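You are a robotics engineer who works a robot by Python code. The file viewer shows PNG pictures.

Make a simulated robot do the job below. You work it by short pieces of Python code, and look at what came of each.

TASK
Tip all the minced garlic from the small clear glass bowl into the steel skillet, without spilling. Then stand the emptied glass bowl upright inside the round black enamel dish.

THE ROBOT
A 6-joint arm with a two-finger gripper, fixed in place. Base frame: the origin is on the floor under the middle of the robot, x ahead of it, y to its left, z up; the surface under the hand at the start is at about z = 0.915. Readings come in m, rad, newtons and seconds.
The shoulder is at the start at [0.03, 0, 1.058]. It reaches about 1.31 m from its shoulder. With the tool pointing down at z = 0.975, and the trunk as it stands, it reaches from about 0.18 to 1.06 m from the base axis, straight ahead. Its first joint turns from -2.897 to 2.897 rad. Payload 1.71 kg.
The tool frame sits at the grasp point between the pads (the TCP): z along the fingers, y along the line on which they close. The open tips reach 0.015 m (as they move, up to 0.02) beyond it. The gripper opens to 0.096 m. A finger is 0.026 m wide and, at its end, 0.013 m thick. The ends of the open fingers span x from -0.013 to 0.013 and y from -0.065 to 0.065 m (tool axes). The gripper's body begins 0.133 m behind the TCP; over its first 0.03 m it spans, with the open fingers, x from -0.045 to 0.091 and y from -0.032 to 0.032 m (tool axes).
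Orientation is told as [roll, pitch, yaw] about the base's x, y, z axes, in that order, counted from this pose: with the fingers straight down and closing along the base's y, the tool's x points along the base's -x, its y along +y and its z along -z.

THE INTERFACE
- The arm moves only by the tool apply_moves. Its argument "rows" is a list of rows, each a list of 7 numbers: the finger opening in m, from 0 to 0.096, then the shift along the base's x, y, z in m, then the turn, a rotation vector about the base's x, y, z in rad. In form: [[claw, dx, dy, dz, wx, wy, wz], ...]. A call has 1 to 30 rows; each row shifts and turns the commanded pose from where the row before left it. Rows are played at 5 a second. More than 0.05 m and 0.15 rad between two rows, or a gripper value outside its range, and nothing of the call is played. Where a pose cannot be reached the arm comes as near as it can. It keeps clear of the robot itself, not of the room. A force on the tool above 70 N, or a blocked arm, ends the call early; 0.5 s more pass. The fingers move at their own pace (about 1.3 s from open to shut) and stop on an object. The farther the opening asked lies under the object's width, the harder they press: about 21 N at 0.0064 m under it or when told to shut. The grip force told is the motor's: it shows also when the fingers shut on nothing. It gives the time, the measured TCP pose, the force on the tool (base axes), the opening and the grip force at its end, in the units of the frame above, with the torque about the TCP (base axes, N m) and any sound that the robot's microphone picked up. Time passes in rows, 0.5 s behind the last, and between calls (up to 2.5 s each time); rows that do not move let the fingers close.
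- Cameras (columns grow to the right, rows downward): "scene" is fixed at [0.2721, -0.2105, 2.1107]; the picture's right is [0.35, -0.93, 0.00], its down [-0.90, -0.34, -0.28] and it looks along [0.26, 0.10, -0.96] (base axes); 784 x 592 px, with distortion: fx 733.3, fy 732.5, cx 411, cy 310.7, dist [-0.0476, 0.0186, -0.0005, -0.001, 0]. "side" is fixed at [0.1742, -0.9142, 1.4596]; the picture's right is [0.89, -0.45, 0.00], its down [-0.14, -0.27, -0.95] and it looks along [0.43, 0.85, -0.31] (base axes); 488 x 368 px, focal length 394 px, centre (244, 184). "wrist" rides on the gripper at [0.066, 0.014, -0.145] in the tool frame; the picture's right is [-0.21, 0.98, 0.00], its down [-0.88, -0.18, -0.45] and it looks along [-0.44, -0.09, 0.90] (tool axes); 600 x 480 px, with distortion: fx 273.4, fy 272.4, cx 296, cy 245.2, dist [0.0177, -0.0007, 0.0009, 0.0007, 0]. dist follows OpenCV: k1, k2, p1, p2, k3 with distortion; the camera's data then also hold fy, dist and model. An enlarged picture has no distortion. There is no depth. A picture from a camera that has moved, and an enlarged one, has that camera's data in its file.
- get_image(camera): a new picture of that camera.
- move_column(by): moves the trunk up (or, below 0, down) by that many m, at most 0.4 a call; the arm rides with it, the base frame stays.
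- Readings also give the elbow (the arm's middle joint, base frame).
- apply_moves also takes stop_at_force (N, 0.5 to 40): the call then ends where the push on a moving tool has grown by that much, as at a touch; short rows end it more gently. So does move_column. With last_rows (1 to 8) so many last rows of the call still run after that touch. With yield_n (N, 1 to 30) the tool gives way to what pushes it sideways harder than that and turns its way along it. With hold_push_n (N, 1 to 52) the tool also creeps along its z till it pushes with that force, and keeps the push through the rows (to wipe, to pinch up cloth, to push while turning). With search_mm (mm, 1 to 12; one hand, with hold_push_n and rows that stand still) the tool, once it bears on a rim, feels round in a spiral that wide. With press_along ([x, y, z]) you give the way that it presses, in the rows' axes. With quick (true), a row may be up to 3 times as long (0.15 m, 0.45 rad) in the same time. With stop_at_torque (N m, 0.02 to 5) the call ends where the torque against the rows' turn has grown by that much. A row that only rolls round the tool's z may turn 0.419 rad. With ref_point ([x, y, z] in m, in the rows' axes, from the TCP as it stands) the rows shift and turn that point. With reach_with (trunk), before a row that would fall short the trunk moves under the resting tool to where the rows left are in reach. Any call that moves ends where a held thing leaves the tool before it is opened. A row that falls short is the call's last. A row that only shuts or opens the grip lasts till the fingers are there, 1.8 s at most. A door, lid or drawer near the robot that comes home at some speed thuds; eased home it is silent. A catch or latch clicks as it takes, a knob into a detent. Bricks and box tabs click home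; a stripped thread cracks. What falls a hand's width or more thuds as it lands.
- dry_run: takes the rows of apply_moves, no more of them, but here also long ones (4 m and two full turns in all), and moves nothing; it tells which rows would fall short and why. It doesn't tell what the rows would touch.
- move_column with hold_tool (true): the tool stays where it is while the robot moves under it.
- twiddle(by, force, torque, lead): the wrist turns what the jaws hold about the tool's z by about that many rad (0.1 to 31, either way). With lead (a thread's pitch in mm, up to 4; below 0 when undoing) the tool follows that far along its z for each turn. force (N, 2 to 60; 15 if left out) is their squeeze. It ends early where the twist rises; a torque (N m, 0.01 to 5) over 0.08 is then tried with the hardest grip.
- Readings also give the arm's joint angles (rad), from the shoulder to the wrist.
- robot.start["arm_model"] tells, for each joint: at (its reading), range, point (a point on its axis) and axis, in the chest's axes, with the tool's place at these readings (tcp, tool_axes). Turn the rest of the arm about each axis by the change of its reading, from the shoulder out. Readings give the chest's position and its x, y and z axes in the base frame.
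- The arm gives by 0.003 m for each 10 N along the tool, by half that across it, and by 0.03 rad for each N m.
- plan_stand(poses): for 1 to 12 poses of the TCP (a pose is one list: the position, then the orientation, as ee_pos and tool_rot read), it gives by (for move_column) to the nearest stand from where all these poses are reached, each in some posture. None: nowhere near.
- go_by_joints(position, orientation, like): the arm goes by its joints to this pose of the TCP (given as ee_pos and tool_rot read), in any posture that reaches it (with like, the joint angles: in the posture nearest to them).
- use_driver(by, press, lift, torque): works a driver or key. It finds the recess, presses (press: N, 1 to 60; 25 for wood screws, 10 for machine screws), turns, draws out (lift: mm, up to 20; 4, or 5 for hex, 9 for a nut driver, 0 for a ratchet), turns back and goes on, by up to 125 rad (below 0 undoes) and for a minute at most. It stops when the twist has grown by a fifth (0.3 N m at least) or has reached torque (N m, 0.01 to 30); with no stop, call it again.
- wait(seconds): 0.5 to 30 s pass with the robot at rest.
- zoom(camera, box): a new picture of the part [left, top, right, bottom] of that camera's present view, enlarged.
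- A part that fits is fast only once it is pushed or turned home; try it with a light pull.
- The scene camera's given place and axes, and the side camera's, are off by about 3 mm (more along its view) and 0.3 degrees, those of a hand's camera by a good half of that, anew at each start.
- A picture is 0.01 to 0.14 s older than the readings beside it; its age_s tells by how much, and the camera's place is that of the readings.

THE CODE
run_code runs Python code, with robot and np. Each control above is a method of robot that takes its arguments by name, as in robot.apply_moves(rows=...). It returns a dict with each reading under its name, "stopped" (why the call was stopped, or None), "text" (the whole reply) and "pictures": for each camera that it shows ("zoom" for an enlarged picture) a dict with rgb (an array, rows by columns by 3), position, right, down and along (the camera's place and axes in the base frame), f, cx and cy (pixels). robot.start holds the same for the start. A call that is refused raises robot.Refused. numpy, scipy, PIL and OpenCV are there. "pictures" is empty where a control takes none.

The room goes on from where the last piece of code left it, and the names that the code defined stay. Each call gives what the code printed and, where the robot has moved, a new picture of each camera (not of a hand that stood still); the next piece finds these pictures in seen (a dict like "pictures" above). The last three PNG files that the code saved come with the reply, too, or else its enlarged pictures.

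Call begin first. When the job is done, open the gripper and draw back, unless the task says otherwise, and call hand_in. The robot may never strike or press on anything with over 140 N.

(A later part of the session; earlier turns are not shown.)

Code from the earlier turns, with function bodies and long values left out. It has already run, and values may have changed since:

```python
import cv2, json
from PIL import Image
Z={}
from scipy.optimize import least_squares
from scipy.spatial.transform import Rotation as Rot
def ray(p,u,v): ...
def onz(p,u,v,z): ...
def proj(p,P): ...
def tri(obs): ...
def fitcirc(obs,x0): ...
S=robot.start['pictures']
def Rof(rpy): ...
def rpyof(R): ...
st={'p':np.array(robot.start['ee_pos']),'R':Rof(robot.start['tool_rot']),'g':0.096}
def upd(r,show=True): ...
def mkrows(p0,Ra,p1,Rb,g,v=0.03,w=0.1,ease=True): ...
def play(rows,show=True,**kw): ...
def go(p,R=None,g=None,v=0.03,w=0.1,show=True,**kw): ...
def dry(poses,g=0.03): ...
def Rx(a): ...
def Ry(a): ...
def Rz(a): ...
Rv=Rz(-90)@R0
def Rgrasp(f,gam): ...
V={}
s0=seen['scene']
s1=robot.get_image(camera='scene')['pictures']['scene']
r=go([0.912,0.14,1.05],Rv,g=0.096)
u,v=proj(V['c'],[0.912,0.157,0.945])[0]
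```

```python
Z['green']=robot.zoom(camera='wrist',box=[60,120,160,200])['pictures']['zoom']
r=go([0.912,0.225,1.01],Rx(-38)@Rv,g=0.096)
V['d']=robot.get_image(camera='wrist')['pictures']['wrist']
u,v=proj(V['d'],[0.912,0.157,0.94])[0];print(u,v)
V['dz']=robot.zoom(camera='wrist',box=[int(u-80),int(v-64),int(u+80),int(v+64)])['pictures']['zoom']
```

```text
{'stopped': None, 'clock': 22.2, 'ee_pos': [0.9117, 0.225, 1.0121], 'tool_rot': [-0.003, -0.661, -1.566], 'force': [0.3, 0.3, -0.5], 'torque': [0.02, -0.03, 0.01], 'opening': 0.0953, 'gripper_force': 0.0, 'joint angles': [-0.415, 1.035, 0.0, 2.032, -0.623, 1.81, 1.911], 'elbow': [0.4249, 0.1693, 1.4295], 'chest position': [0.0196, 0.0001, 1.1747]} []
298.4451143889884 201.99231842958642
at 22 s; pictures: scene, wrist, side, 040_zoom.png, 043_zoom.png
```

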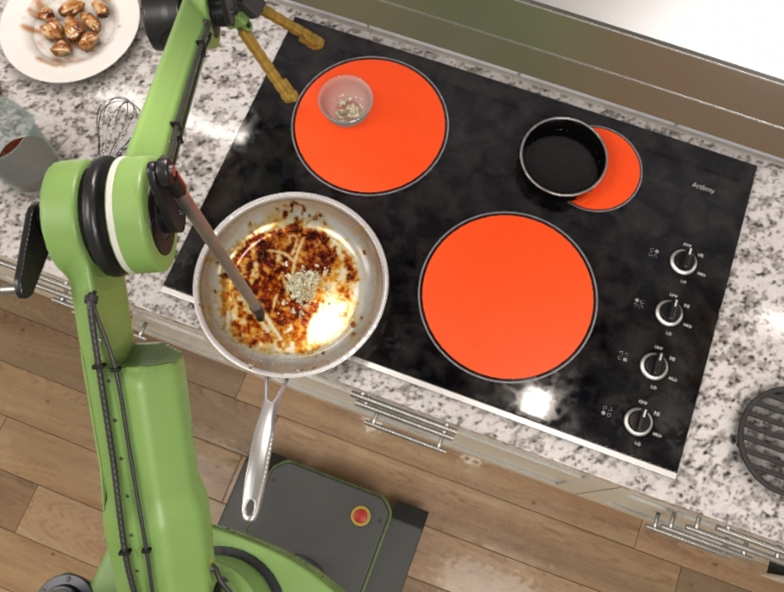

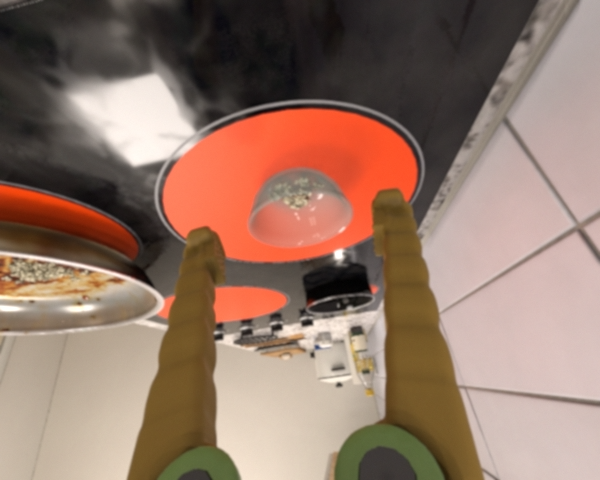

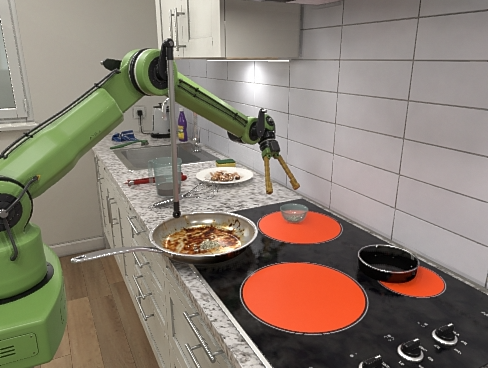

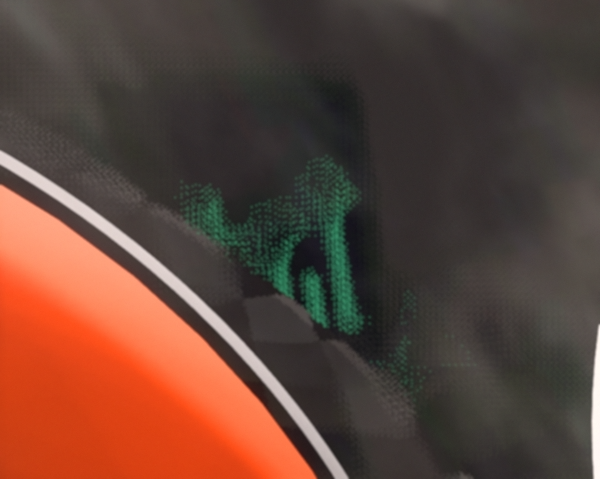

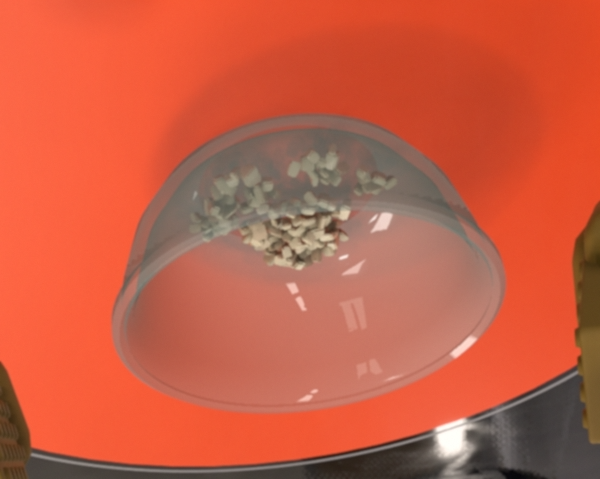

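```python
def outline(p,c,n=48):
    im=p['rgb'].astype(float);m=cv2.GaussianBlur(im[...,2]/(im[...,0]+1),(0,0),1.2)
    pts=[]
    for a in np.linspace(0,2*np.pi,n,endpoint=False):
        rr=np.arange(60,300,0.5);x=c[0]+rr*np.cos(a);y=c[1]+rr*np.sin(a)
        ok=(x>1)&(x<im.shape[1]-2)&(y>1)&(y<im.shape[0]-2)
        from scipy.ndimage import map_coordinates
        s=map_coordinates(m,[y[ok],x[ok]],order=1)
        i=np.where(s<0.33)[0]
        if len(i): pts.append((x[ok][i[0]],y[ok][i[0]]))
    return np.array(pts)
oc=outline(V['cz'],(298,270));od=outline(V['dz'],(305,270),72)
rim_d=[q for q in od if q[1]>330-(q[0]-112)*0.14]
def fitc(obs,x0):
    def res(x):
        r=[]
        for p,pts in obs:
            for u,v in pts:
                P=onz(p,u,v,x[2]);r.append(np.hypot(P[0]-x[0],P[1]-x[1])-x[3])
        return np.array(r)
    s=least_squares(res,x0,loss='soft_l1',f_scale=0.0005);return s.x,np.round(s.fun*1000,1)
B,e=fitc([(V['cz'],oc),(V['dz'],rim_d)],[0.912,0.157,0.956,0.0495]);print(B,e)
# silhouette profile
im=V['dz']['rgb'].copy()
for q in od: cv2.circle(im,(int(q[0]),int(q[1])),2,(0,255,0),-1)
t=np.linspace(0,2*np.pi,200)
prof=[]
for z in np.arange(B[2],0.905,-0.004):
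    rr=min(np.hypot(*(onz(V['dz'],u,v,z)[:2]-B[:2])) for u,v in od);prof.append((round(z,4),round(rr,4)))
    for q in proj(V['dz'],np.stack([B[0]+rr*np.cos(t),B[1]+rr*np.sin(t),z+0*t],1)): cv2.circle(im,(int(q[0]),int(q[1])),0,(0,0,255),-1)
print(prof)
Image.fromarray(im).save('fit.png')
print('floor',tri([(V['cz'],378,225),(V['dz'],373,182)]),tri([(V['cz'],322,198),(V['dz'],317,168)]))
# burner ring height
print(fitc([(V['c'],[(160,190),(427,190),(293,65),(293,319)]),(V['d'],[(156,200),(425,175),(300,100)])],[0.9,0.1,0.915,0.14]))
```

```text
[0.90970519 0.14865468 0.9587947  0.04875183] [-0.2 -0.3 -0.3 -0.3 -0.3 -0.3 -0.2 -0.1 -0.1 -0.1 -0.   0.2  0.2  0.3
  0.3  0.4  0.4  0.4  0.4  0.3  0.3  0.3  0.3  0.2  0.2  0.2  0.1  0.2
  0.1  0.1  0.   0.1  0.   0.  -0.  -0.1 -0.1 -0.1 -0.2 -0.2 -0.2 -0.2
 -0.2 -0.2 -0.3  0.5  0.4  0.3  0.2  0.4  0.7  0.1  0.3  0.3  0.4  0.4
  0.5  0.1  0.3  0.3  0.2 -0.  -0.1 -0.2 -0.2 -0.3 -0.3 -0.4 -0.5 -0.9
 -1.1 -1.1 -0.9 -0.8 -0.7 -0.7 -0.7]
[(np.float64(0.9588), np.float64(0.0476)), (np.float64(0.9548), np.float64(0.0476)), (np.float64(0.9508), np.float64(0.0461)), (np.float64(0.9468), np.float64(0.045)), (np.float64(0.9428), np.float64(0.0441)), (np.float64(0.9388), np.float64(0.0431)), (np.float64(0.9348), np.float64(0.042)), (np.float64(0.9308), np.float64(0.0401)), (np.float64(0.9268), np.float64(0.0378)), (np.float64(0.9228), np.float64(0.0354)), (np.float64(0.9188), np.float64(0.0314)), (np.float64(0.9148), np.float64(0.027)), (np.float64(0.9108), np.float64(0.0226)), (np.float64(0.9068), np.float64(0.0181))]
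floor (array([0.93191151, 0.15250346, 0.92272703]), [np.float64(0.000378690626525567), np.float64(0.00037869062652577293)]) (array([0.91876168, 0.16212332, 0.92237733]), [np.float64(0.0002402048840751877), np.float64(0.0002402048840749044)])
(array([0.90069852, 0.10074798, 0.91547888, 0.14209387]), array([ 1.3, -0.5, -0.4, -0.1, -0.5,  1.3,  0.1]))
at 22 s; pictures: fit.png
```

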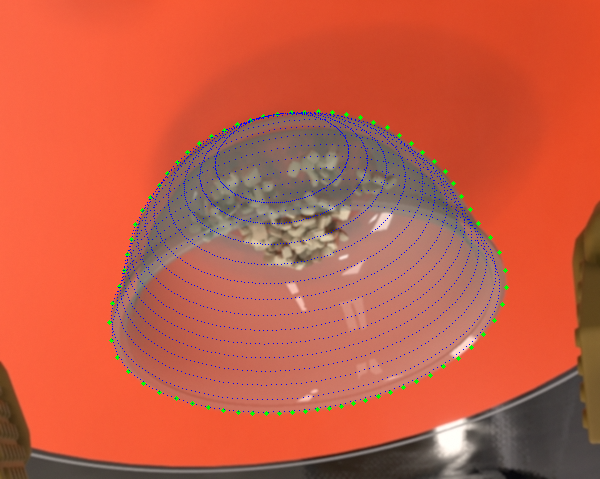

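```python
def gox(p,R=None,g=None,tol=0.0007,**kw):
    r=go(p,R,g,**kw)
    if not r['stopped']:
        Rt=st['R'] if R is None else R
        if np.linalg.norm(np.array(p)-st['p'])>tol or Rot.from_matrix(Rt@st['R'].T).magnitude()>0.008:
            r=go(p,Rt,g,**kw)
    return r
Rg=Rgrasp(16,35)
Pg=np.array([B[0]-0.0435,B[1],0.9485])
up=np.array([-np.sin(np.radians(15)),0,np.cos(np.radians(15))])
go(Pg+0.07*up,Rg,g=0.03)
gox(Pg+0.04*up,Rg,g=0.03,v=0.015)
V['e']=robot.get_image(camera='wrist')['pictures']['wrist']
V['ez']=robot.zoom(camera='wrist',box=[220,90,440,266])['pictures']['zoom']
im=V['ez']['rgb'].copy()
for q in proj(V['ez'],np.stack([B[0]+B[3]*np.cos(t),B[1]+B[3]*np.sin(t),B[2]+0*t],1)): cv2.circle(im,(int(q[0]),int(q[1])),0,(0,0,255),-1)
for P,c in ((st['p'],(0,255,0)),(Pg,(255,255,0))):
    q=proj(V['ez'],P)[0];cv2.circle(im,(int(q[0]),int(q[1])),3,c,-1)
Image.fromarray(im).save('fit.png')
Image.fromarray(robot.zoom(camera='side',box=[245,165,335,235])['pictures']['zoom']['rgb']).save('side.png')
```

```text
{'stopped': None, 'clock': 23.8, 'ee_pos': [0.8474, 0.1493, 1.0153], 'tool_rot': [0.335, -0.583, -1.76], 'force': [-0.4, -0.3, 1.1], 'torque': [0.01, 0.01, 0.02], 'opening': 0.0307, 'gripper_force': 0.0, 'joint angles': [-0.377, 0.778, 0.0, 2.292, -0.668, 1.559, 2.042], 'elbow': [0.3567, 0.127, 1.5333], 'chest position': [0.0194, 0.0002, 1.1747]} []
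{'stopped': None, 'clock': 25.2, 'ee_pos': [0.8568, 0.1475, 0.9873], 'tool_rot': [0.34, -0.579, -1.763], 'force': [0.3, -0.1, -0.1], 'torque': [-0.02, 0.0, -0.01], 'opening': 0.0307, 'gripper_force': 0.0, 'joint angles': [-0.372, 0.829, 0.0, 2.32, -0.668, 1.552, 2.042], 'elbow': [0.3741, 0.1299, 1.5135], 'chest position': [0.0195, 0.0002, 1.1747]} []
{'stopped': None, 'clock': 25.8, 'ee_pos': [0.8561, 0.1493, 0.9873], 'tool_rot': [0.339, -0.592, -1.758], 'force': [0.7, 0.2, 0.1], 'torque': [0.02, 0.01, -0.01], 'opening': 0.0307, 'gripper_force': 0.2, 'joint angles': [-0.375, 0.833, 0.0, 2.321, -0.677, 1.562, 2.04], 'elbow': [0.3718, 0.1318, 1.5123], 'chest position': [0.0194, 0.0004, 1.1747]} []
at 26 s; pictures: scene, wrist, side, fit.png, side.png
```

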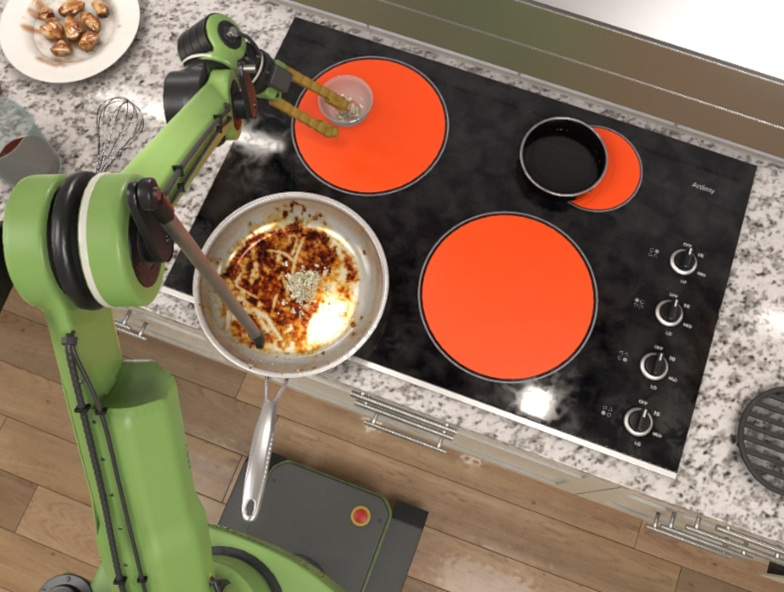

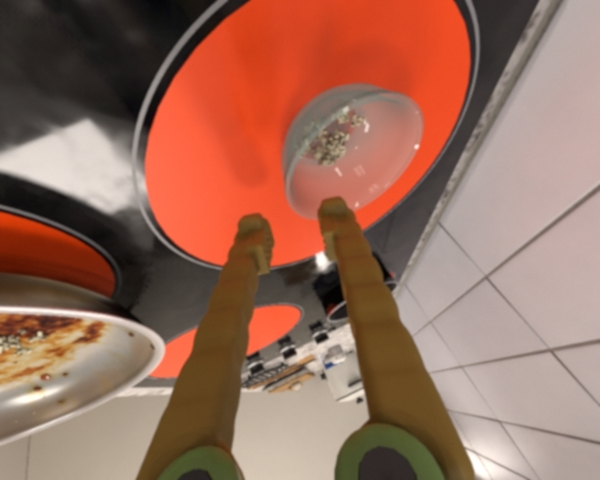

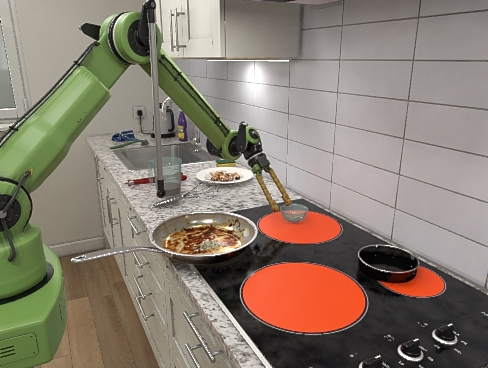

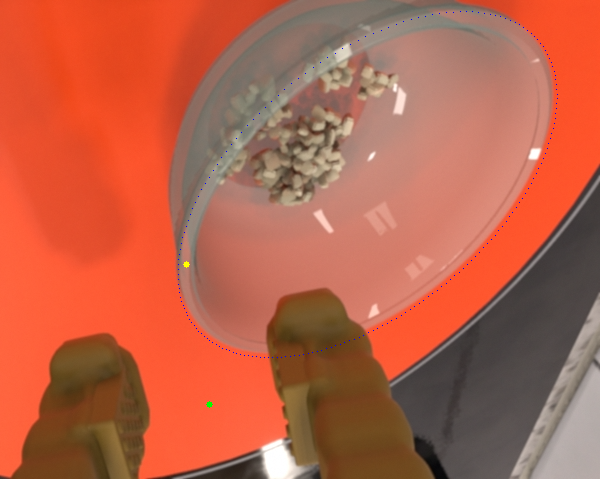

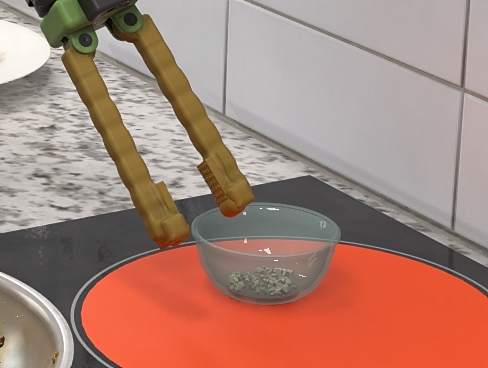

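```python
r=go(Pg,Rg,g=0.03,v=0.006,stop_at_force=3)
V['f']=robot.get_image(camera='wrist')['pictures']['wrist']
V['fz']=robot.zoom(camera='wrist',box=[220,130,440,306])['pictures']['zoom']
im=V['fz']['rgb'].copy()
for q in proj(V['fz'],np.stack([B[0]+B[3]*np.cos(t),B[1]+B[3]*np.sin(t),B[2]+0*t],1)): cv2.circle(im,(int(q[0]),int(q[1])),0,(0,0,255),-1)
Image.fromarray(im).save('fit.png')
Image.fromarray(robot.zoom(camera='side',box=[255,175,325,235])['pictures']['zoom']['rgb']).save('side.png')
Image.fromarray(robot.zoom(camera='scene',box=[280,60,400,150])['pictures']['zoom']['rgb']).save('scene.png')
```

```text
{'stopped': None, 'clock': 28.2, 'ee_pos': [0.8667, 0.1491, 0.9473], 'tool_rot': [0.331, -0.581, -1.762], 'force': [0.3, -0.1, 0.1], 'torque': [-0.01, 0.03, -0.01], 'opening': 0.0307, 'gripper_force': 0.0, 'joint angles': [-0.367, 0.901, 0.0, 2.354, -0.665, 1.559, 2.039], 'elbow': [0.3963, 0.1409, 1.4863], 'chest position': [0.0196, 0.0002, 1.1747]} []
at 28 s; pictures: scene, wrist, side, fit.png, side.png, scene.png
```

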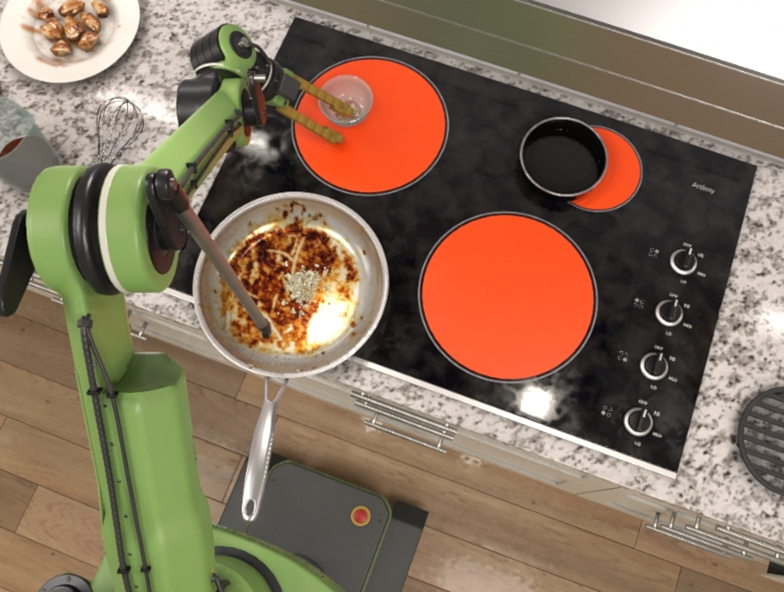

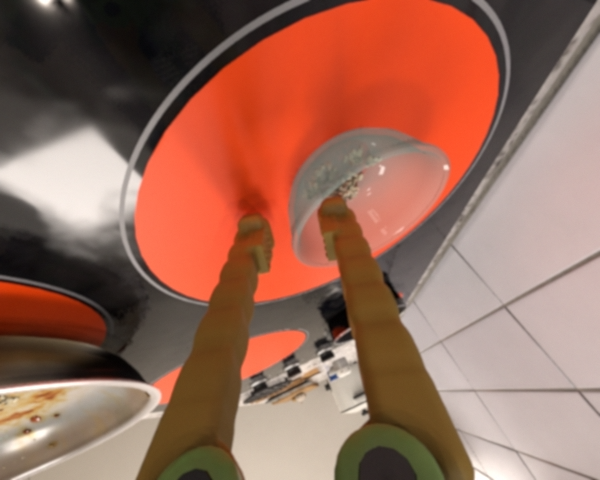

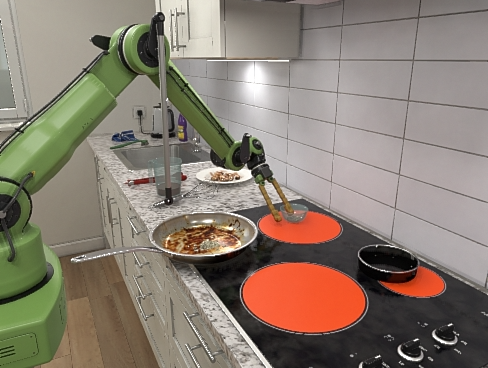

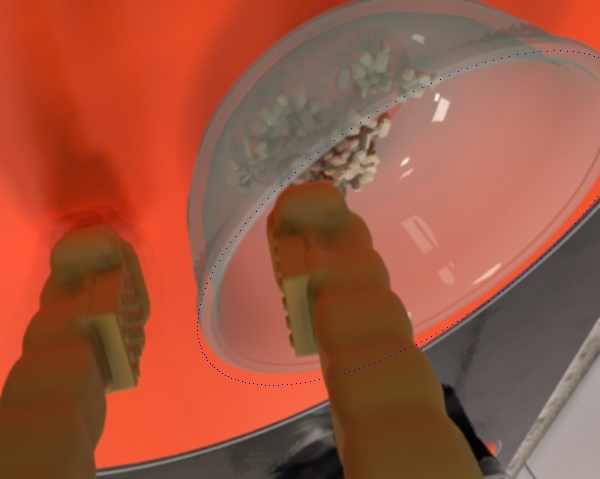

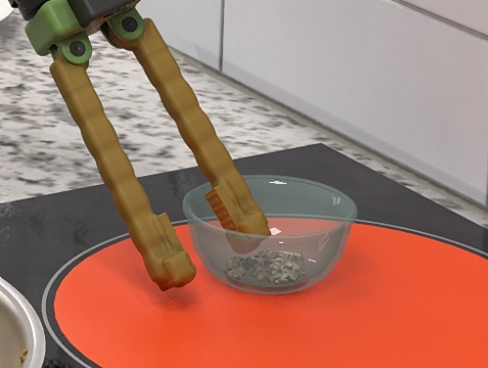

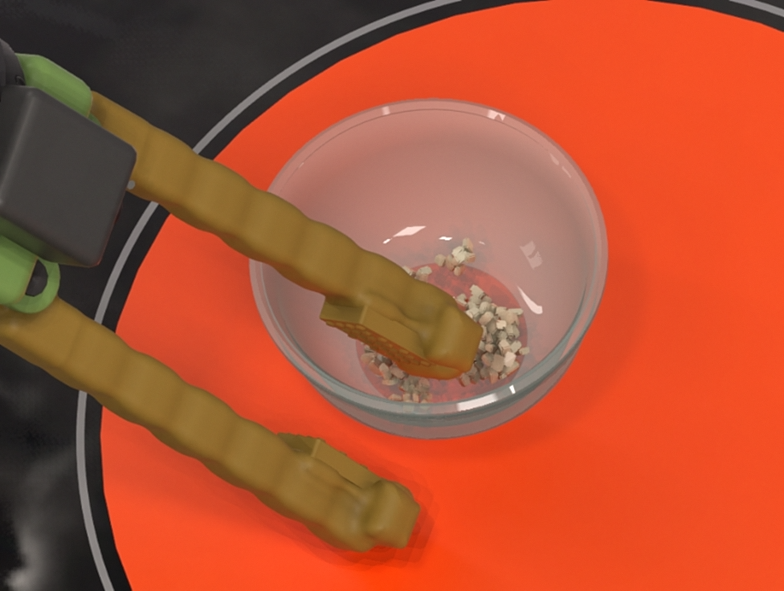

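```python
def overlay(name,C,Rb=np.eye(3),box=[250,100,480,284]):
    p=robot.zoom(camera='wrist',box=box)['pictures']['zoom'];im=p['rgb'].copy()
    for q in proj(p,C+(Rb@np.stack([B[3]*np.cos(t),B[3]*np.sin(t),0*t])).T): cv2.circle(im,(int(q[0]),int(q[1])),0,(0,0,255),-1)
    Image.fromarray(im).save(name);return p
V['g0']=overlay('before.png',B[:3])
play([[0.02,0,0,0,0,0,0],[0.014,0,0,0,0,0,0],[0.009,0,0,0,0,0,0]])
r=play([[0.0,0,0,0,0,0,0]]*4);st['g']=0.0
print(r['text'])
V['g1']=overlay('after.png',B[:3])
Image.fromarray(robot.zoom(camera='side',box=[255,175,325,235])['pictures']['zoom']['rgb']).save('side.png')
```

```text
{'stopped': None, 'clock': 29.2, 'ee_pos': [0.8668, 0.1488, 0.9476], 'tool_rot': [0.338, -0.577, -1.766], 'force': [0.3, 0.1, 0.0], 'torque': [-0.02, 0.0, 0.0], 'opening': 0.0083, 'gripper_force': 0.0, 'joint angles': [-0.367, 0.897, 0.0, 2.356, -0.663, 1.553, 2.042], 'elbow': [0.3933, 0.143, 1.4857], 'chest position': [0.0195, 0.0001, 1.1747]} []
{'stopped': None, 'clock': 30.7, 'ee_pos': [0.8664, 0.1487, 0.9478], 'tool_rot': [0.333, -0.577, -1.764], 'force': [-0.1, -0.2, 0.3], 'torque': [0.0, 0.07, 0.01], 'opening': 0.0049, 'gripper_force': 19.6, 'joint angles': [-0.367, 0.897, 0.0, 2.356, -0.663, 1.555, 2.04], 'elbow': [0.3964, 0.1422, 1.4875], 'chest position': [0.0195, 0.0002, 1.1747]} []
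clock: 30.7
ee_pos: [0.8664, 0.1487, 0.9478]
tool_rot: [0.333, -0.577, -1.764]
force: [-0.1, -0.2, 0.3]
mean force: [0.05, 0.17, -0.07]
torque: [0.0, 0.07, 0.01]
opening: 0.0049
gripper_force: 19.6
joint angles: [-0.367, 0.897, 0.0, 2.356, -0.663, 1.555, 2.04]
elbow: [0.3964, 0.1422, 1.4875]
joints allow a turn about the tool's z of: [0.873, -4.887]
trunk travel left (down, up): [-0.345, 0.045]
chest position: [0.0195, 0.0002, 1.1747]
chest axes: [[0.9999, 0.0, -0.0159], [0.0, 1.0, -0.0001], [0.0159, 0.0001, 0.9999]]
at 31 s; pictures: scene, wrist, side, before.png, after.png, side.png
```

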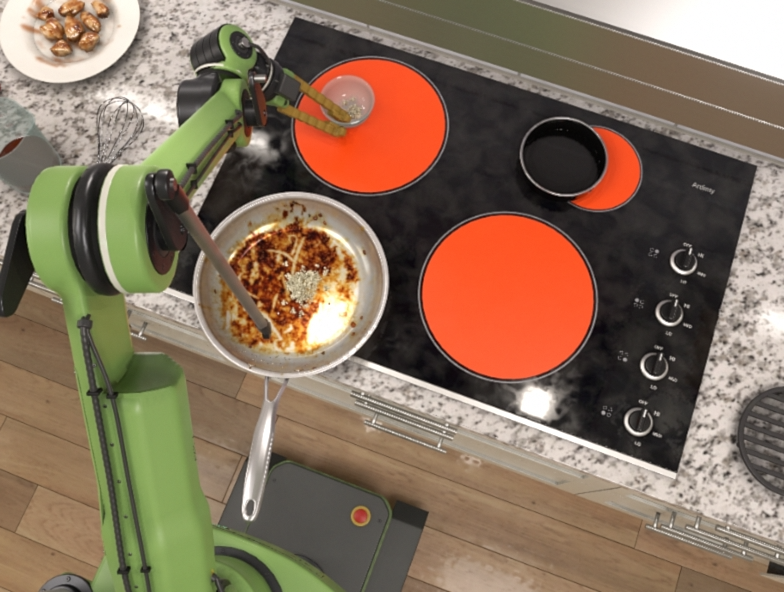

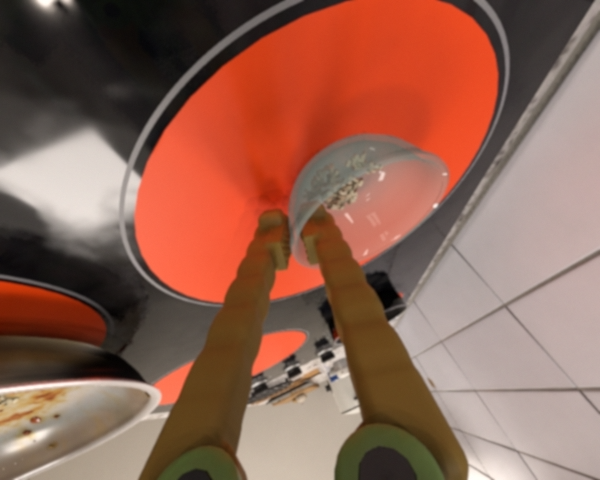

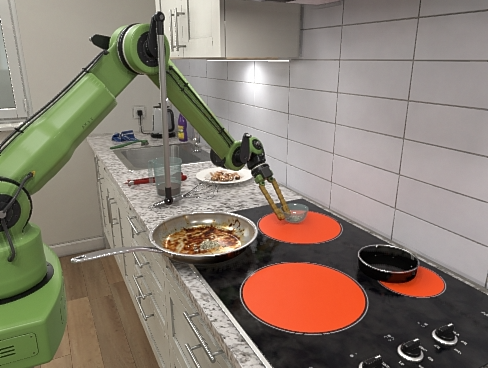

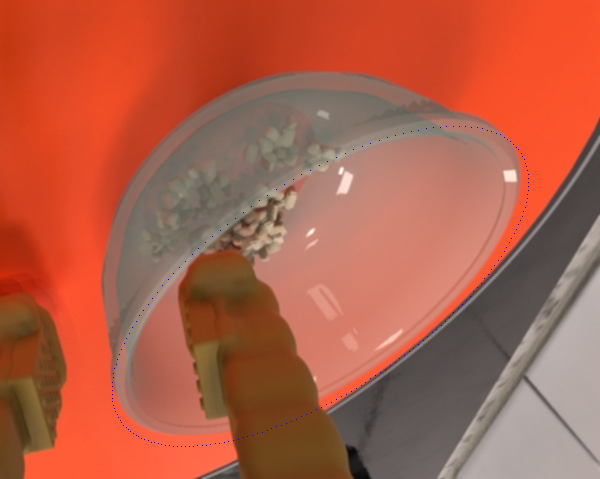

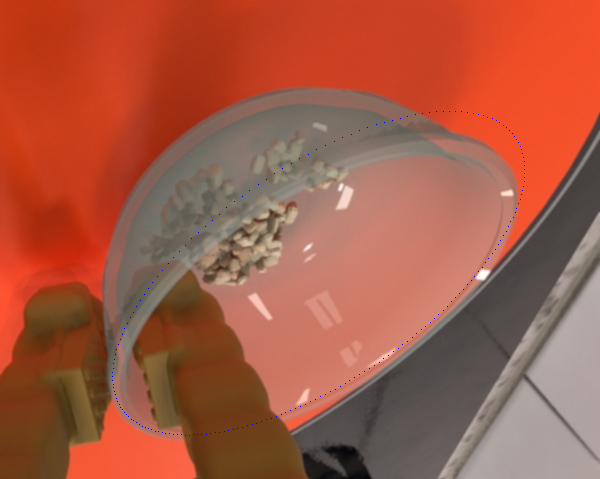

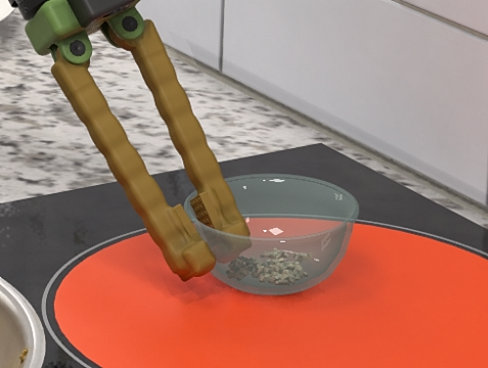

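```python
Pgrip=st['p'].copy();Rgrip=st['R'].copy()
r=go(st['p']+[0,0,0.03],Rg,v=0.006)
r=upd(robot.wait(seconds=1));print(r['text'])
BOX=[250,100,480,284]
V['h']=robot.zoom(camera='wrist',box=BOX)['pictures']['zoom']
Z['h_side']=robot.zoom(camera='side',box=[255,165,325,225])['pictures']['zoom']
Z['h_scene']=robot.zoom(camera='scene',box=[280,50,400,140])['pictures']['zoom']
```

```text
{'stopped': None, 'clock': 32.6, 'ee_pos': [0.8674, 0.1491, 0.9784], 'tool_rot': [0.338, -0.585, -1.767], 'force': [0.5, 0.2, -1.4], 'torque': [0.02, 0.05, 0.01], 'opening': 0.0049, 'gripper_force': 18.7, 'joint angles': [-0.368, 0.859, 0.0, 2.314, -0.67, 1.559, 2.042], 'elbow': [0.3804, 0.1361, 1.4971], 'chest position': [0.0194, 0.0002, 1.1747]} []
{'stopped': None, 'clock': 33.6, 'ee_pos': [0.8675, 0.1491, 0.9783], 'tool_rot': [0.338, -0.585, -1.767], 'force': [-0.4, -0.3, -0.7], 'torque': [0.0, 0.03, -0.01], 'opening': 0.0049, 'gripper_force': 19.1, 'joint angles': [-0.368, 0.859, 0.0, 2.314, -0.67, 1.559, 2.042], 'elbow': [0.3804, 0.1361, 1.4971], 'chest position': [0.0195, 0.0002, 1.1747]} []
clock: 33.6
ee_pos: [0.8675, 0.1491, 0.9783]
tool_rot: [0.338, -0.585, -1.767]
force: [-0.4, -0.3, -0.7]
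mean force: [0.0, 0.17, -1.18]
torque: [0.0, 0.03, -0.01]
opening: 0.0049
gripper_force: 19.1
joint angles: [-0.368, 0.859, 0.0, 2.314, -0.67, 1.559, 2.042]
elbow: [0.3804, 0.1361, 1.4971]
trunk travel left (down, up): [-0.345, 0.045]
chest position: [0.0195, 0.0002, 1.1747]
chest axes: [[0.9999, 0.0, -0.0159], [0.0, 1.0, -0.0001], [0.0159, 0.0001, 0.9999]]
at 34 s; pictures: scene, wrist, side, 066_zoom.png, 067_zoom.png, 068_zoom.png
```

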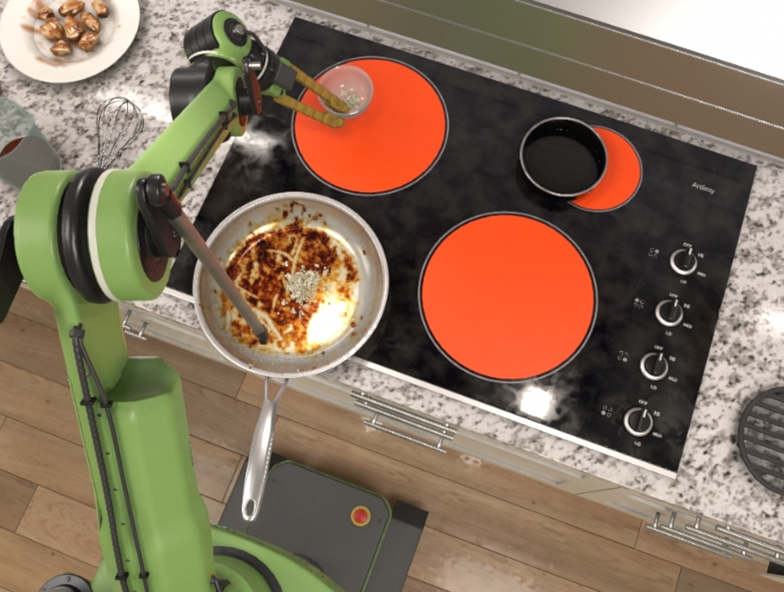

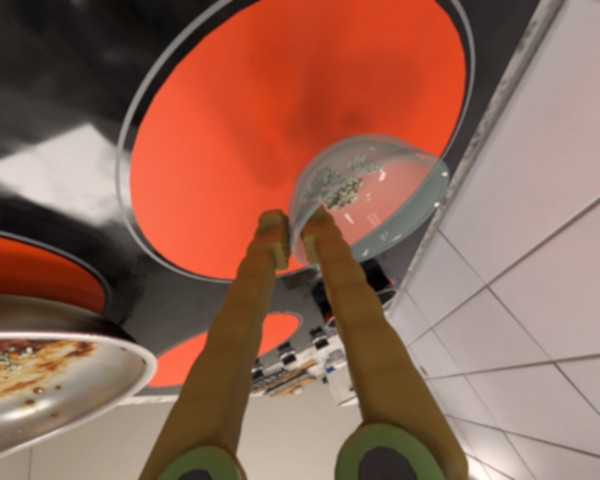

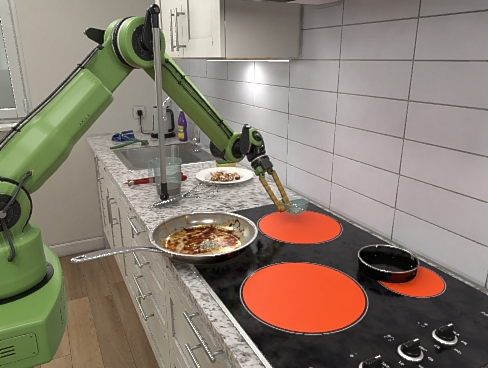

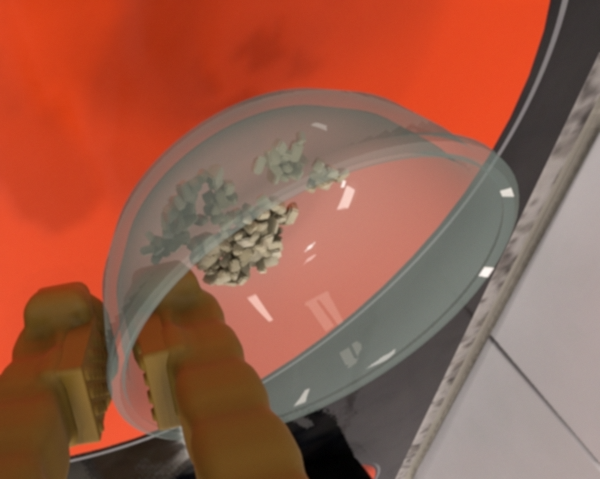

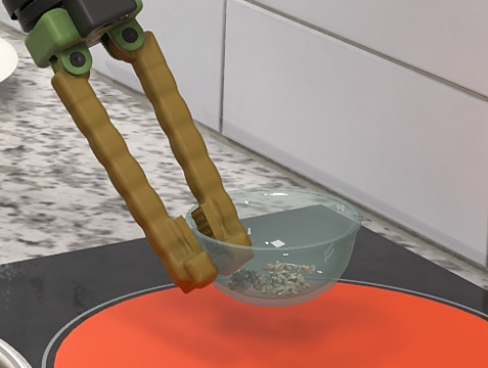

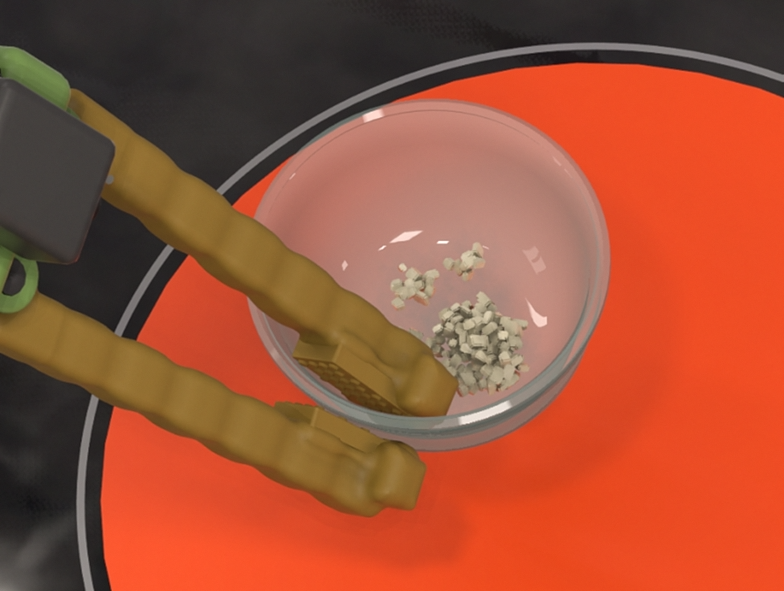

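```python
def fitrim(obs,x0,rad):
    def res(x):
        n=np.array([x[3],x[4],1.]);n/=np.linalg.norm(n);r=[]
        a=np.cross([0,1,0],n);a/=np.linalg.norm(a);b=np.cross(n,a)
        tt=np.linspace(0,2*np.pi,3000)
        for k,(p,pts,off) in enumerate(obs):
            C=x[:3]+rad*(np.outer(np.cos(tt),a)+np.outer(np.sin(tt),b))
            q=proj(p,C)
            if off is not None: q=q+x[off:off+2]*1000
            dist=np.linalg.norm(x[:3]-p['position'])
            for u,v in pts:
                s=cv2.pointPolygonTest(q.astype(np.float32),(float(u),float(v)),True)
                r.append(s*dist/p['f'])
        return np.array(r)
    s=least_squares(res,x0,diff_step=None,x_scale=0.01,jac=lambda x:np.stack([(res(x+1e-4*e)-res(x-1e-4*e))/2e-4 for e in np.eye(len(x))],1));return s.x,np.round(s.fun*1000,1)
wp=[(520,198),(500,155),(440,135),(380,140),(300,172),(200,238),(130,320),(110,385),(130,427),(300,418),(400,363),(480,286)]
sp=[(247,275),(427,100),(610,258),(440,432),(300,148),(555,143),(565,370)]
dp_=[(186,216),(362,221),(272,187),(280,251)]
x,e=fitrim([(V['h'],wp,None),(Z['h_scene'],sp,5),(Z['h_side'],dp_,7)],np.array([0.911,0.145,0.988,0,0,0,0,0,0]),0.0488)
print(np.round(x,4),e)
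nb=np.array([x[3],x[4],1]);nb/=np.linalg.norm(nb)
Ct=st['R'].T@(x[:3]-st['p']);nt=st['R'].T@nb
print('tilt',np.degrees(np.arccos(nb[2])),Ct,nt)
print('skillet via wrist',fitc([(Z['s_wrist'],[(92,240),(498,240),(300,15),(300,450)]),(V['d'],[(165,300),(60,331),(60,261)]),(V['c'],[(130,330),(30,397),(60,212)])],[0.56,0.1,0.962,0.16]))
```

```text
[ 0.9097  0.1455  0.986  -0.0535  0.0146 -0.0306 -0.0166 -0.0012 -0.0027] [ 0.5  0.5 -0.4 -1.  -0.4  0.1  0.8  0.6 -0.6 -0.7 -0.5  0.3 -0.3 -0.5
 -0.4 -1.3 -1.4 -0.3 -0.7 -0.6 -0.5 -0.4 -0.4]
tilt 3.1758591738179436 [-0.00034876  0.04272733  0.0054487 ] [-0.54809657  0.22461365 -0.80569154]
skillet via wrist (array([0.55947402, 0.10286453, 0.96498158, 0.15882195]), array([ 0.2,  1. ,  0. ,  1.5,  1.8, -1.3, -5.2, -0.3,  0.1, -1.2]))
at 34 s; pictures: none, as the robot has not moved
```

```python
RB=0.0488
Rlev=Rot.from_rotvec(np.cross(nb,[0,0,1])).as_matrix()@st['R']   # hand orientation with bowl level
d0=np.array([0.5,-0.866,0])
dt=Rlev.T@d0
lip_t=Ct+RB*dt
def pourpose(phi,lip,yaw=-35):
    d=Rz(yaw)@d0;ax=np.cross([0,0,1],d)
    R=Rot.from_rotvec(ax*np.radians(phi)).as_matrix()@Rz(yaw)@Rlev
    return np.array(lip)-R@lip_t,R
def lowest(p,R):
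    n=R@nt;C=p+R@Ct;s=np.sqrt(max(0,1-n[2]**2))
    return min(C[2]-h*n[2]-r_*s for h,r_ in [(0,0.049),(0.012,0.046),(0.024,0.043),(0.035,0.036),(0.043,0.025)])
plan=[(0,1.04),(20,1.025),(40,1.005),(60,0.99),(80,0.98),(100,0.98),(115,0.985),(125,1.0),(135,1.04),(145,1.08)]
LX,LY=0.572,0.092
for phi,z in plan:
    p,R=pourpose(phi,[LX,LY,z]);print(phi,np.round(p,3),'wrist',np.round(p-0.255*R[:,2],3),'cam',np.round(p+R@[0.09,0.014,-0.145],3),'low',round(lowest(p,R),3))
go([0.85,0.149,1.05],Rlev,v=0.015)
p,R=pourpose(0,[LX,LY,1.06])
dry([(p,R)],g=0.0)
r=go(p,R,v=0.02,w=0.05)
r=upd(robot.move_column(by=-0.12,hold_tool=True))
dry([pourpose(phi,[LX,LY,z]) for phi,z in plan],g=0.0)
```

```text
0 [0.544 0.168 1.035] wrist [0.588 0.312 1.24 ] cam [0.632 0.296 1.105] low 0.997
20 [0.543 0.166 1.045] wrist [0.581 0.231 1.289] cam [0.629 0.261 1.158] low 0.993
40 [0.542 0.154 1.048] wrist [0.572 0.133 1.3  ] cam [0.625 0.206 1.189] low 0.986
60 [0.541 0.136 1.051] wrist [0.563 0.03  1.281] cam [0.618 0.136 1.203] low 0.983
80 [0.539 0.113 1.051] wrist [ 0.555 -0.066  1.232] cam [0.612 0.06  1.197] low 0.98
100 [0.536 0.088 1.053] wrist [ 0.548 -0.142  1.163] cam [ 0.606 -0.012  1.174] low 0.98
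115 [0.535 0.069 1.054] wrist [ 0.545 -0.181  1.101] cam [ 0.601 -0.058  1.147] low 0.985
125 [0.534 0.058 1.063] wrist [ 0.544 -0.197  1.066] cam [ 0.599 -0.084  1.134] low 1.0
135 [0.533 0.047 1.096] wrist [ 0.543 -0.204  1.055] cam [ 0.597 -0.105  1.141] low 1.04
145 [0.532 0.038 1.126] wrist [ 0.543 -0.202  1.043] cam [ 0.596 -0.119  1.146] low 1.08
{'stopped': None, 'clock': 35.5, 'ee_pos': [0.8488, 0.1484, 1.0503], 'tool_rot': [0.275, -0.579, -1.731], 'force': [-0.1, -0.3, -1.8], 'torque': [0.0, 0.06, 0.0], 'opening': 0.0049, 'gripper_force': 19.4, 'joint angles': [-0.368, 0.745, 0.0, 2.215, -0.641, 1.59, 2.016], 'elbow': [0.3477, 0.1227, 1.5431], 'chest position': [0.0194, 0.0, 1.1747]} []
every row is in reach
{'stopped': None, 'clock': 39.5, 'ee_pos': [0.5454, 0.1686, 1.055], 'tool_rot': [0.269, -0.578, -2.341], 'force': [-0.5, 0.2, -1.3], 'torque': [0.01, 0.06, -0.02], 'opening': 0.0049, 'gripper_force': 19.1, 'joint angles': [-0.522, 0.469, 0.0, 2.442, -0.466, 2.005, 2.681], 'elbow': [0.2243, 0.1118, 1.6199], 'chest position': [0.0196, 0.0003, 1.1747]} []
{'stopped': None, 'clock': 41.8, 'ee_pos': [0.5454, 0.1682, 1.0552], 'tool_rot': [0.268, -0.578, -2.338], 'force': [-1.0, -0.9, -1.0], 'torque': [-0.01, 0.02, 0.01], 'opening': 0.0049, 'gripper_force': 18.9, 'joint angles': [-0.52, 0.302, 0.0, 2.196, -0.466, 2.005, 2.679], 'elbow': [0.1596, 0.0725, 1.5354], 'chest position': [0.0173, 0.0012, 1.061]} []
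every row is in reach
at 42 s; pictures: scene, wrist, side
```

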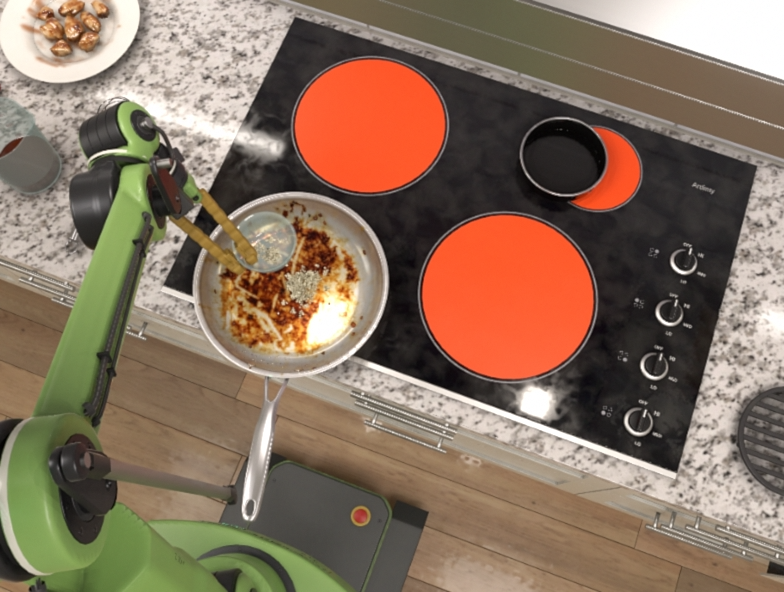

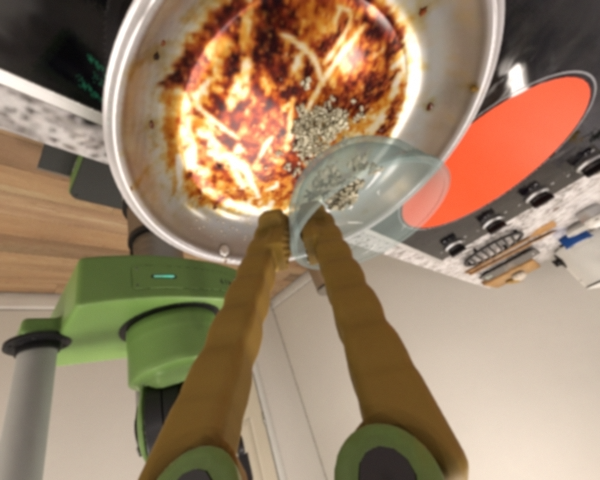

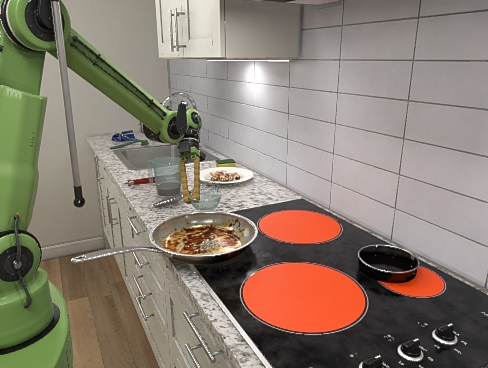

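```python
LX,LY,YAW=0.565,0.108,-31
pz=np.array(plan)
def ppose(phi,dz=0): return pourpose(phi,[LX,LY,np.interp(phi,pz[:,0],pz[:,1])+dz],YAW)
def pathrows(poses,g=0.0):
    p,R=st['p'],st['R'];rows=[]
    for p1,R1 in poses:
        rows.append([g]+list(p1-p)+list(Rot.from_matrix(R1@R.T).as_rotvec()));p,R=p1,R1
    return rows
def tip(a,b,step=3):
    n=int(np.ceil(abs(b-a)/step));return play(pathrows([ppose(f) for f in np.linspace(a,b,n+1)[1:]]))
def looks(m=60):
    C=st['p']+st['R']@(Ct-0.015*nt)
    u,v=proj(S['side'],C)[0];robot.zoom(camera='side',box=[int(u-m),int(v-m*0.6),int(u+m),int(v+m*0.9)])
    robot.zoom(camera='wrist',box=BOX)
    robot.zoom(camera='scene',box=[170,180,420,390])
dry([ppose(f) for f in range(0,146,10)],g=0.0)
go(*ppose(0),v=0.01,w=0.04)
tip(0,60)
looks()
```

```text
every row is in reach
{'stopped': None, 'clock': 43.3, 'ee_pos': [0.5306, 0.1814, 1.0332], 'tool_rot': [0.272, -0.579, -2.275], 'force': [0.1, -0.3, -0.6], 'torque': [0.02, 0.04, -0.03], 'opening': 0.0049, 'gripper_force': 18.3, 'joint angles': [-0.565, 0.312, 0.0, 2.251, -0.482, 1.998, 2.656], 'elbow': [0.1576, 0.0822, 1.5348], 'chest position': [0.0173, 0.0012, 1.0609]} []
{'stopped': None, 'clock': 47.7, 'ee_pos': [0.5318, 0.1513, 1.0515], 'tool_rot': [-0.33, 0.287, -2.174], 'force': [0.8, -0.4, -0.4], 'torque': [0.01, 0.03, 0.01], 'opening': 0.0044, 'gripper_force': 19.2, 'joint angles': [-0.094, 0.079, 0.0, 2.196, 0.428, 1.634, 2.229], 'elbow': [0.0678, 0.0041, 1.5584], 'chest position': [0.0172, 0.0012, 1.0609]} []
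at 48 s; pictures: scene, wrist, side, 079_zoom.png, 080_zoom.png, 081_zoom.png
```

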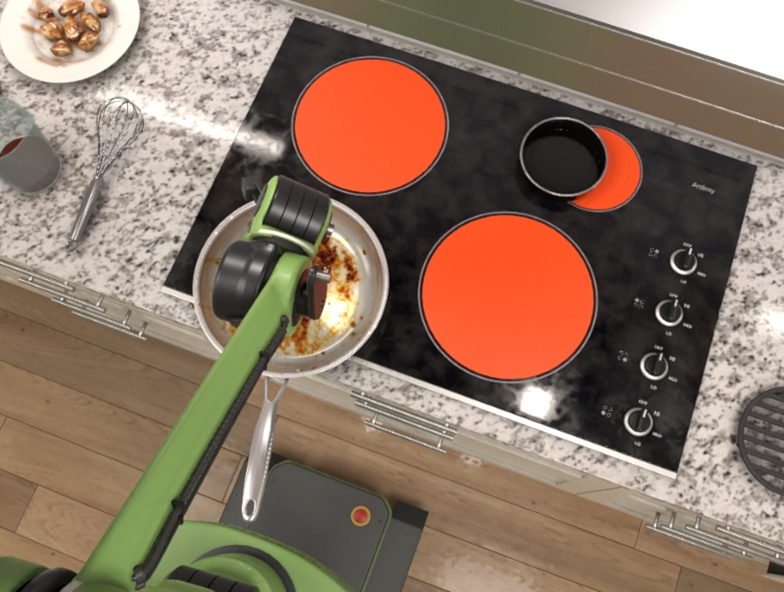

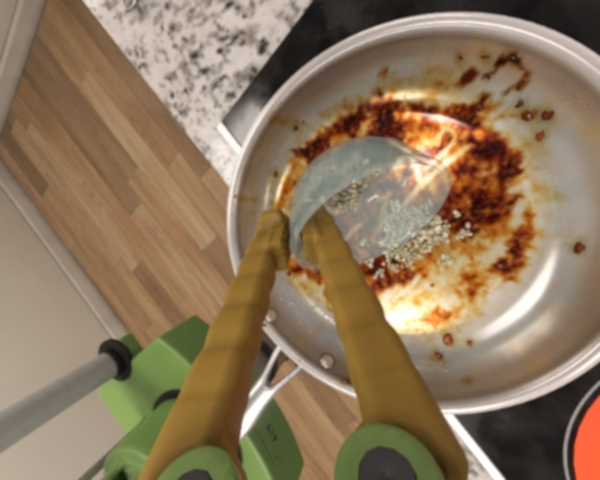

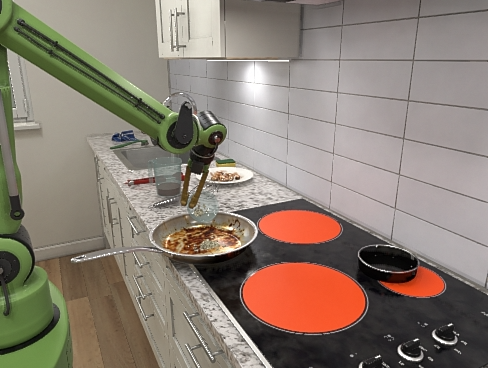

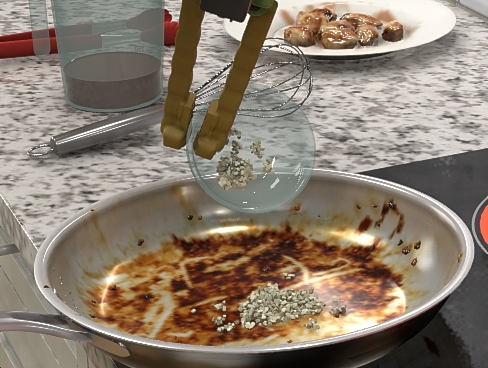

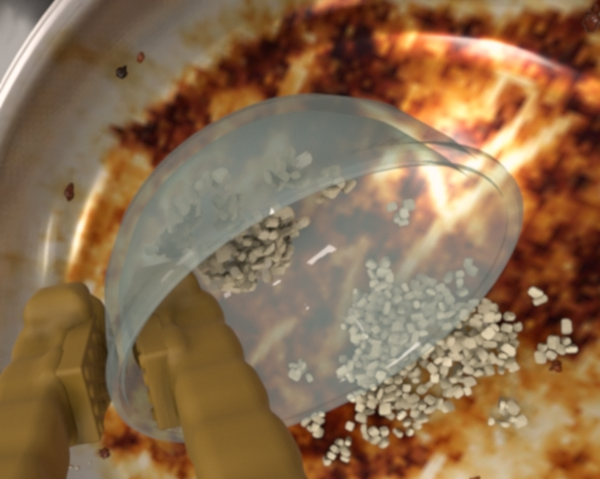

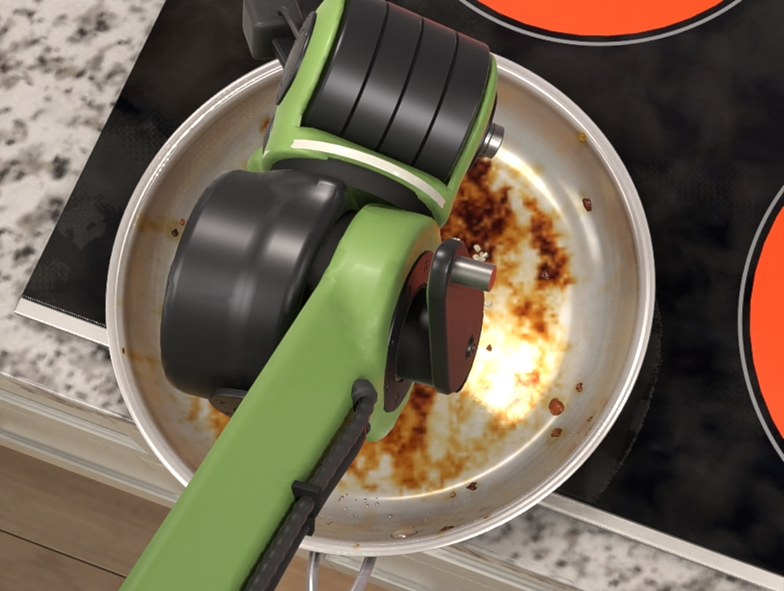

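```python
pz=np.array([(0,1.04),(20,1.025),(40,1.005),(60,0.99),(75,0.97),(90,0.962),(105,0.965),(115,0.975),(125,0.998),(135,1.04),(145,1.08)])
tip(60,105,step=2)
looks()
```

```text
{'stopped': None, 'clock': 53.1, 'ee_pos': [0.5305, 0.095, 1.0374], 'tool_rot': [-0.993, 0.88, -2.562], 'force': [0.3, 0.0, -1.8], 'torque': [0.02, 0.05, -0.03], 'opening': 0.0044, 'gripper_force': 18.5, 'joint angles': [0.269, 0.379, 0.0, 2.583, 1.19, 1.923, 2.023], 'elbow': [0.2095, -0.0467, 1.5214], 'chest position': [0.0174, 0.0011, 1.0609]} []
at 53 s; pictures: scene, wrist, side, 084_zoom.png, 085_zoom.png, 086_zoom.png
```

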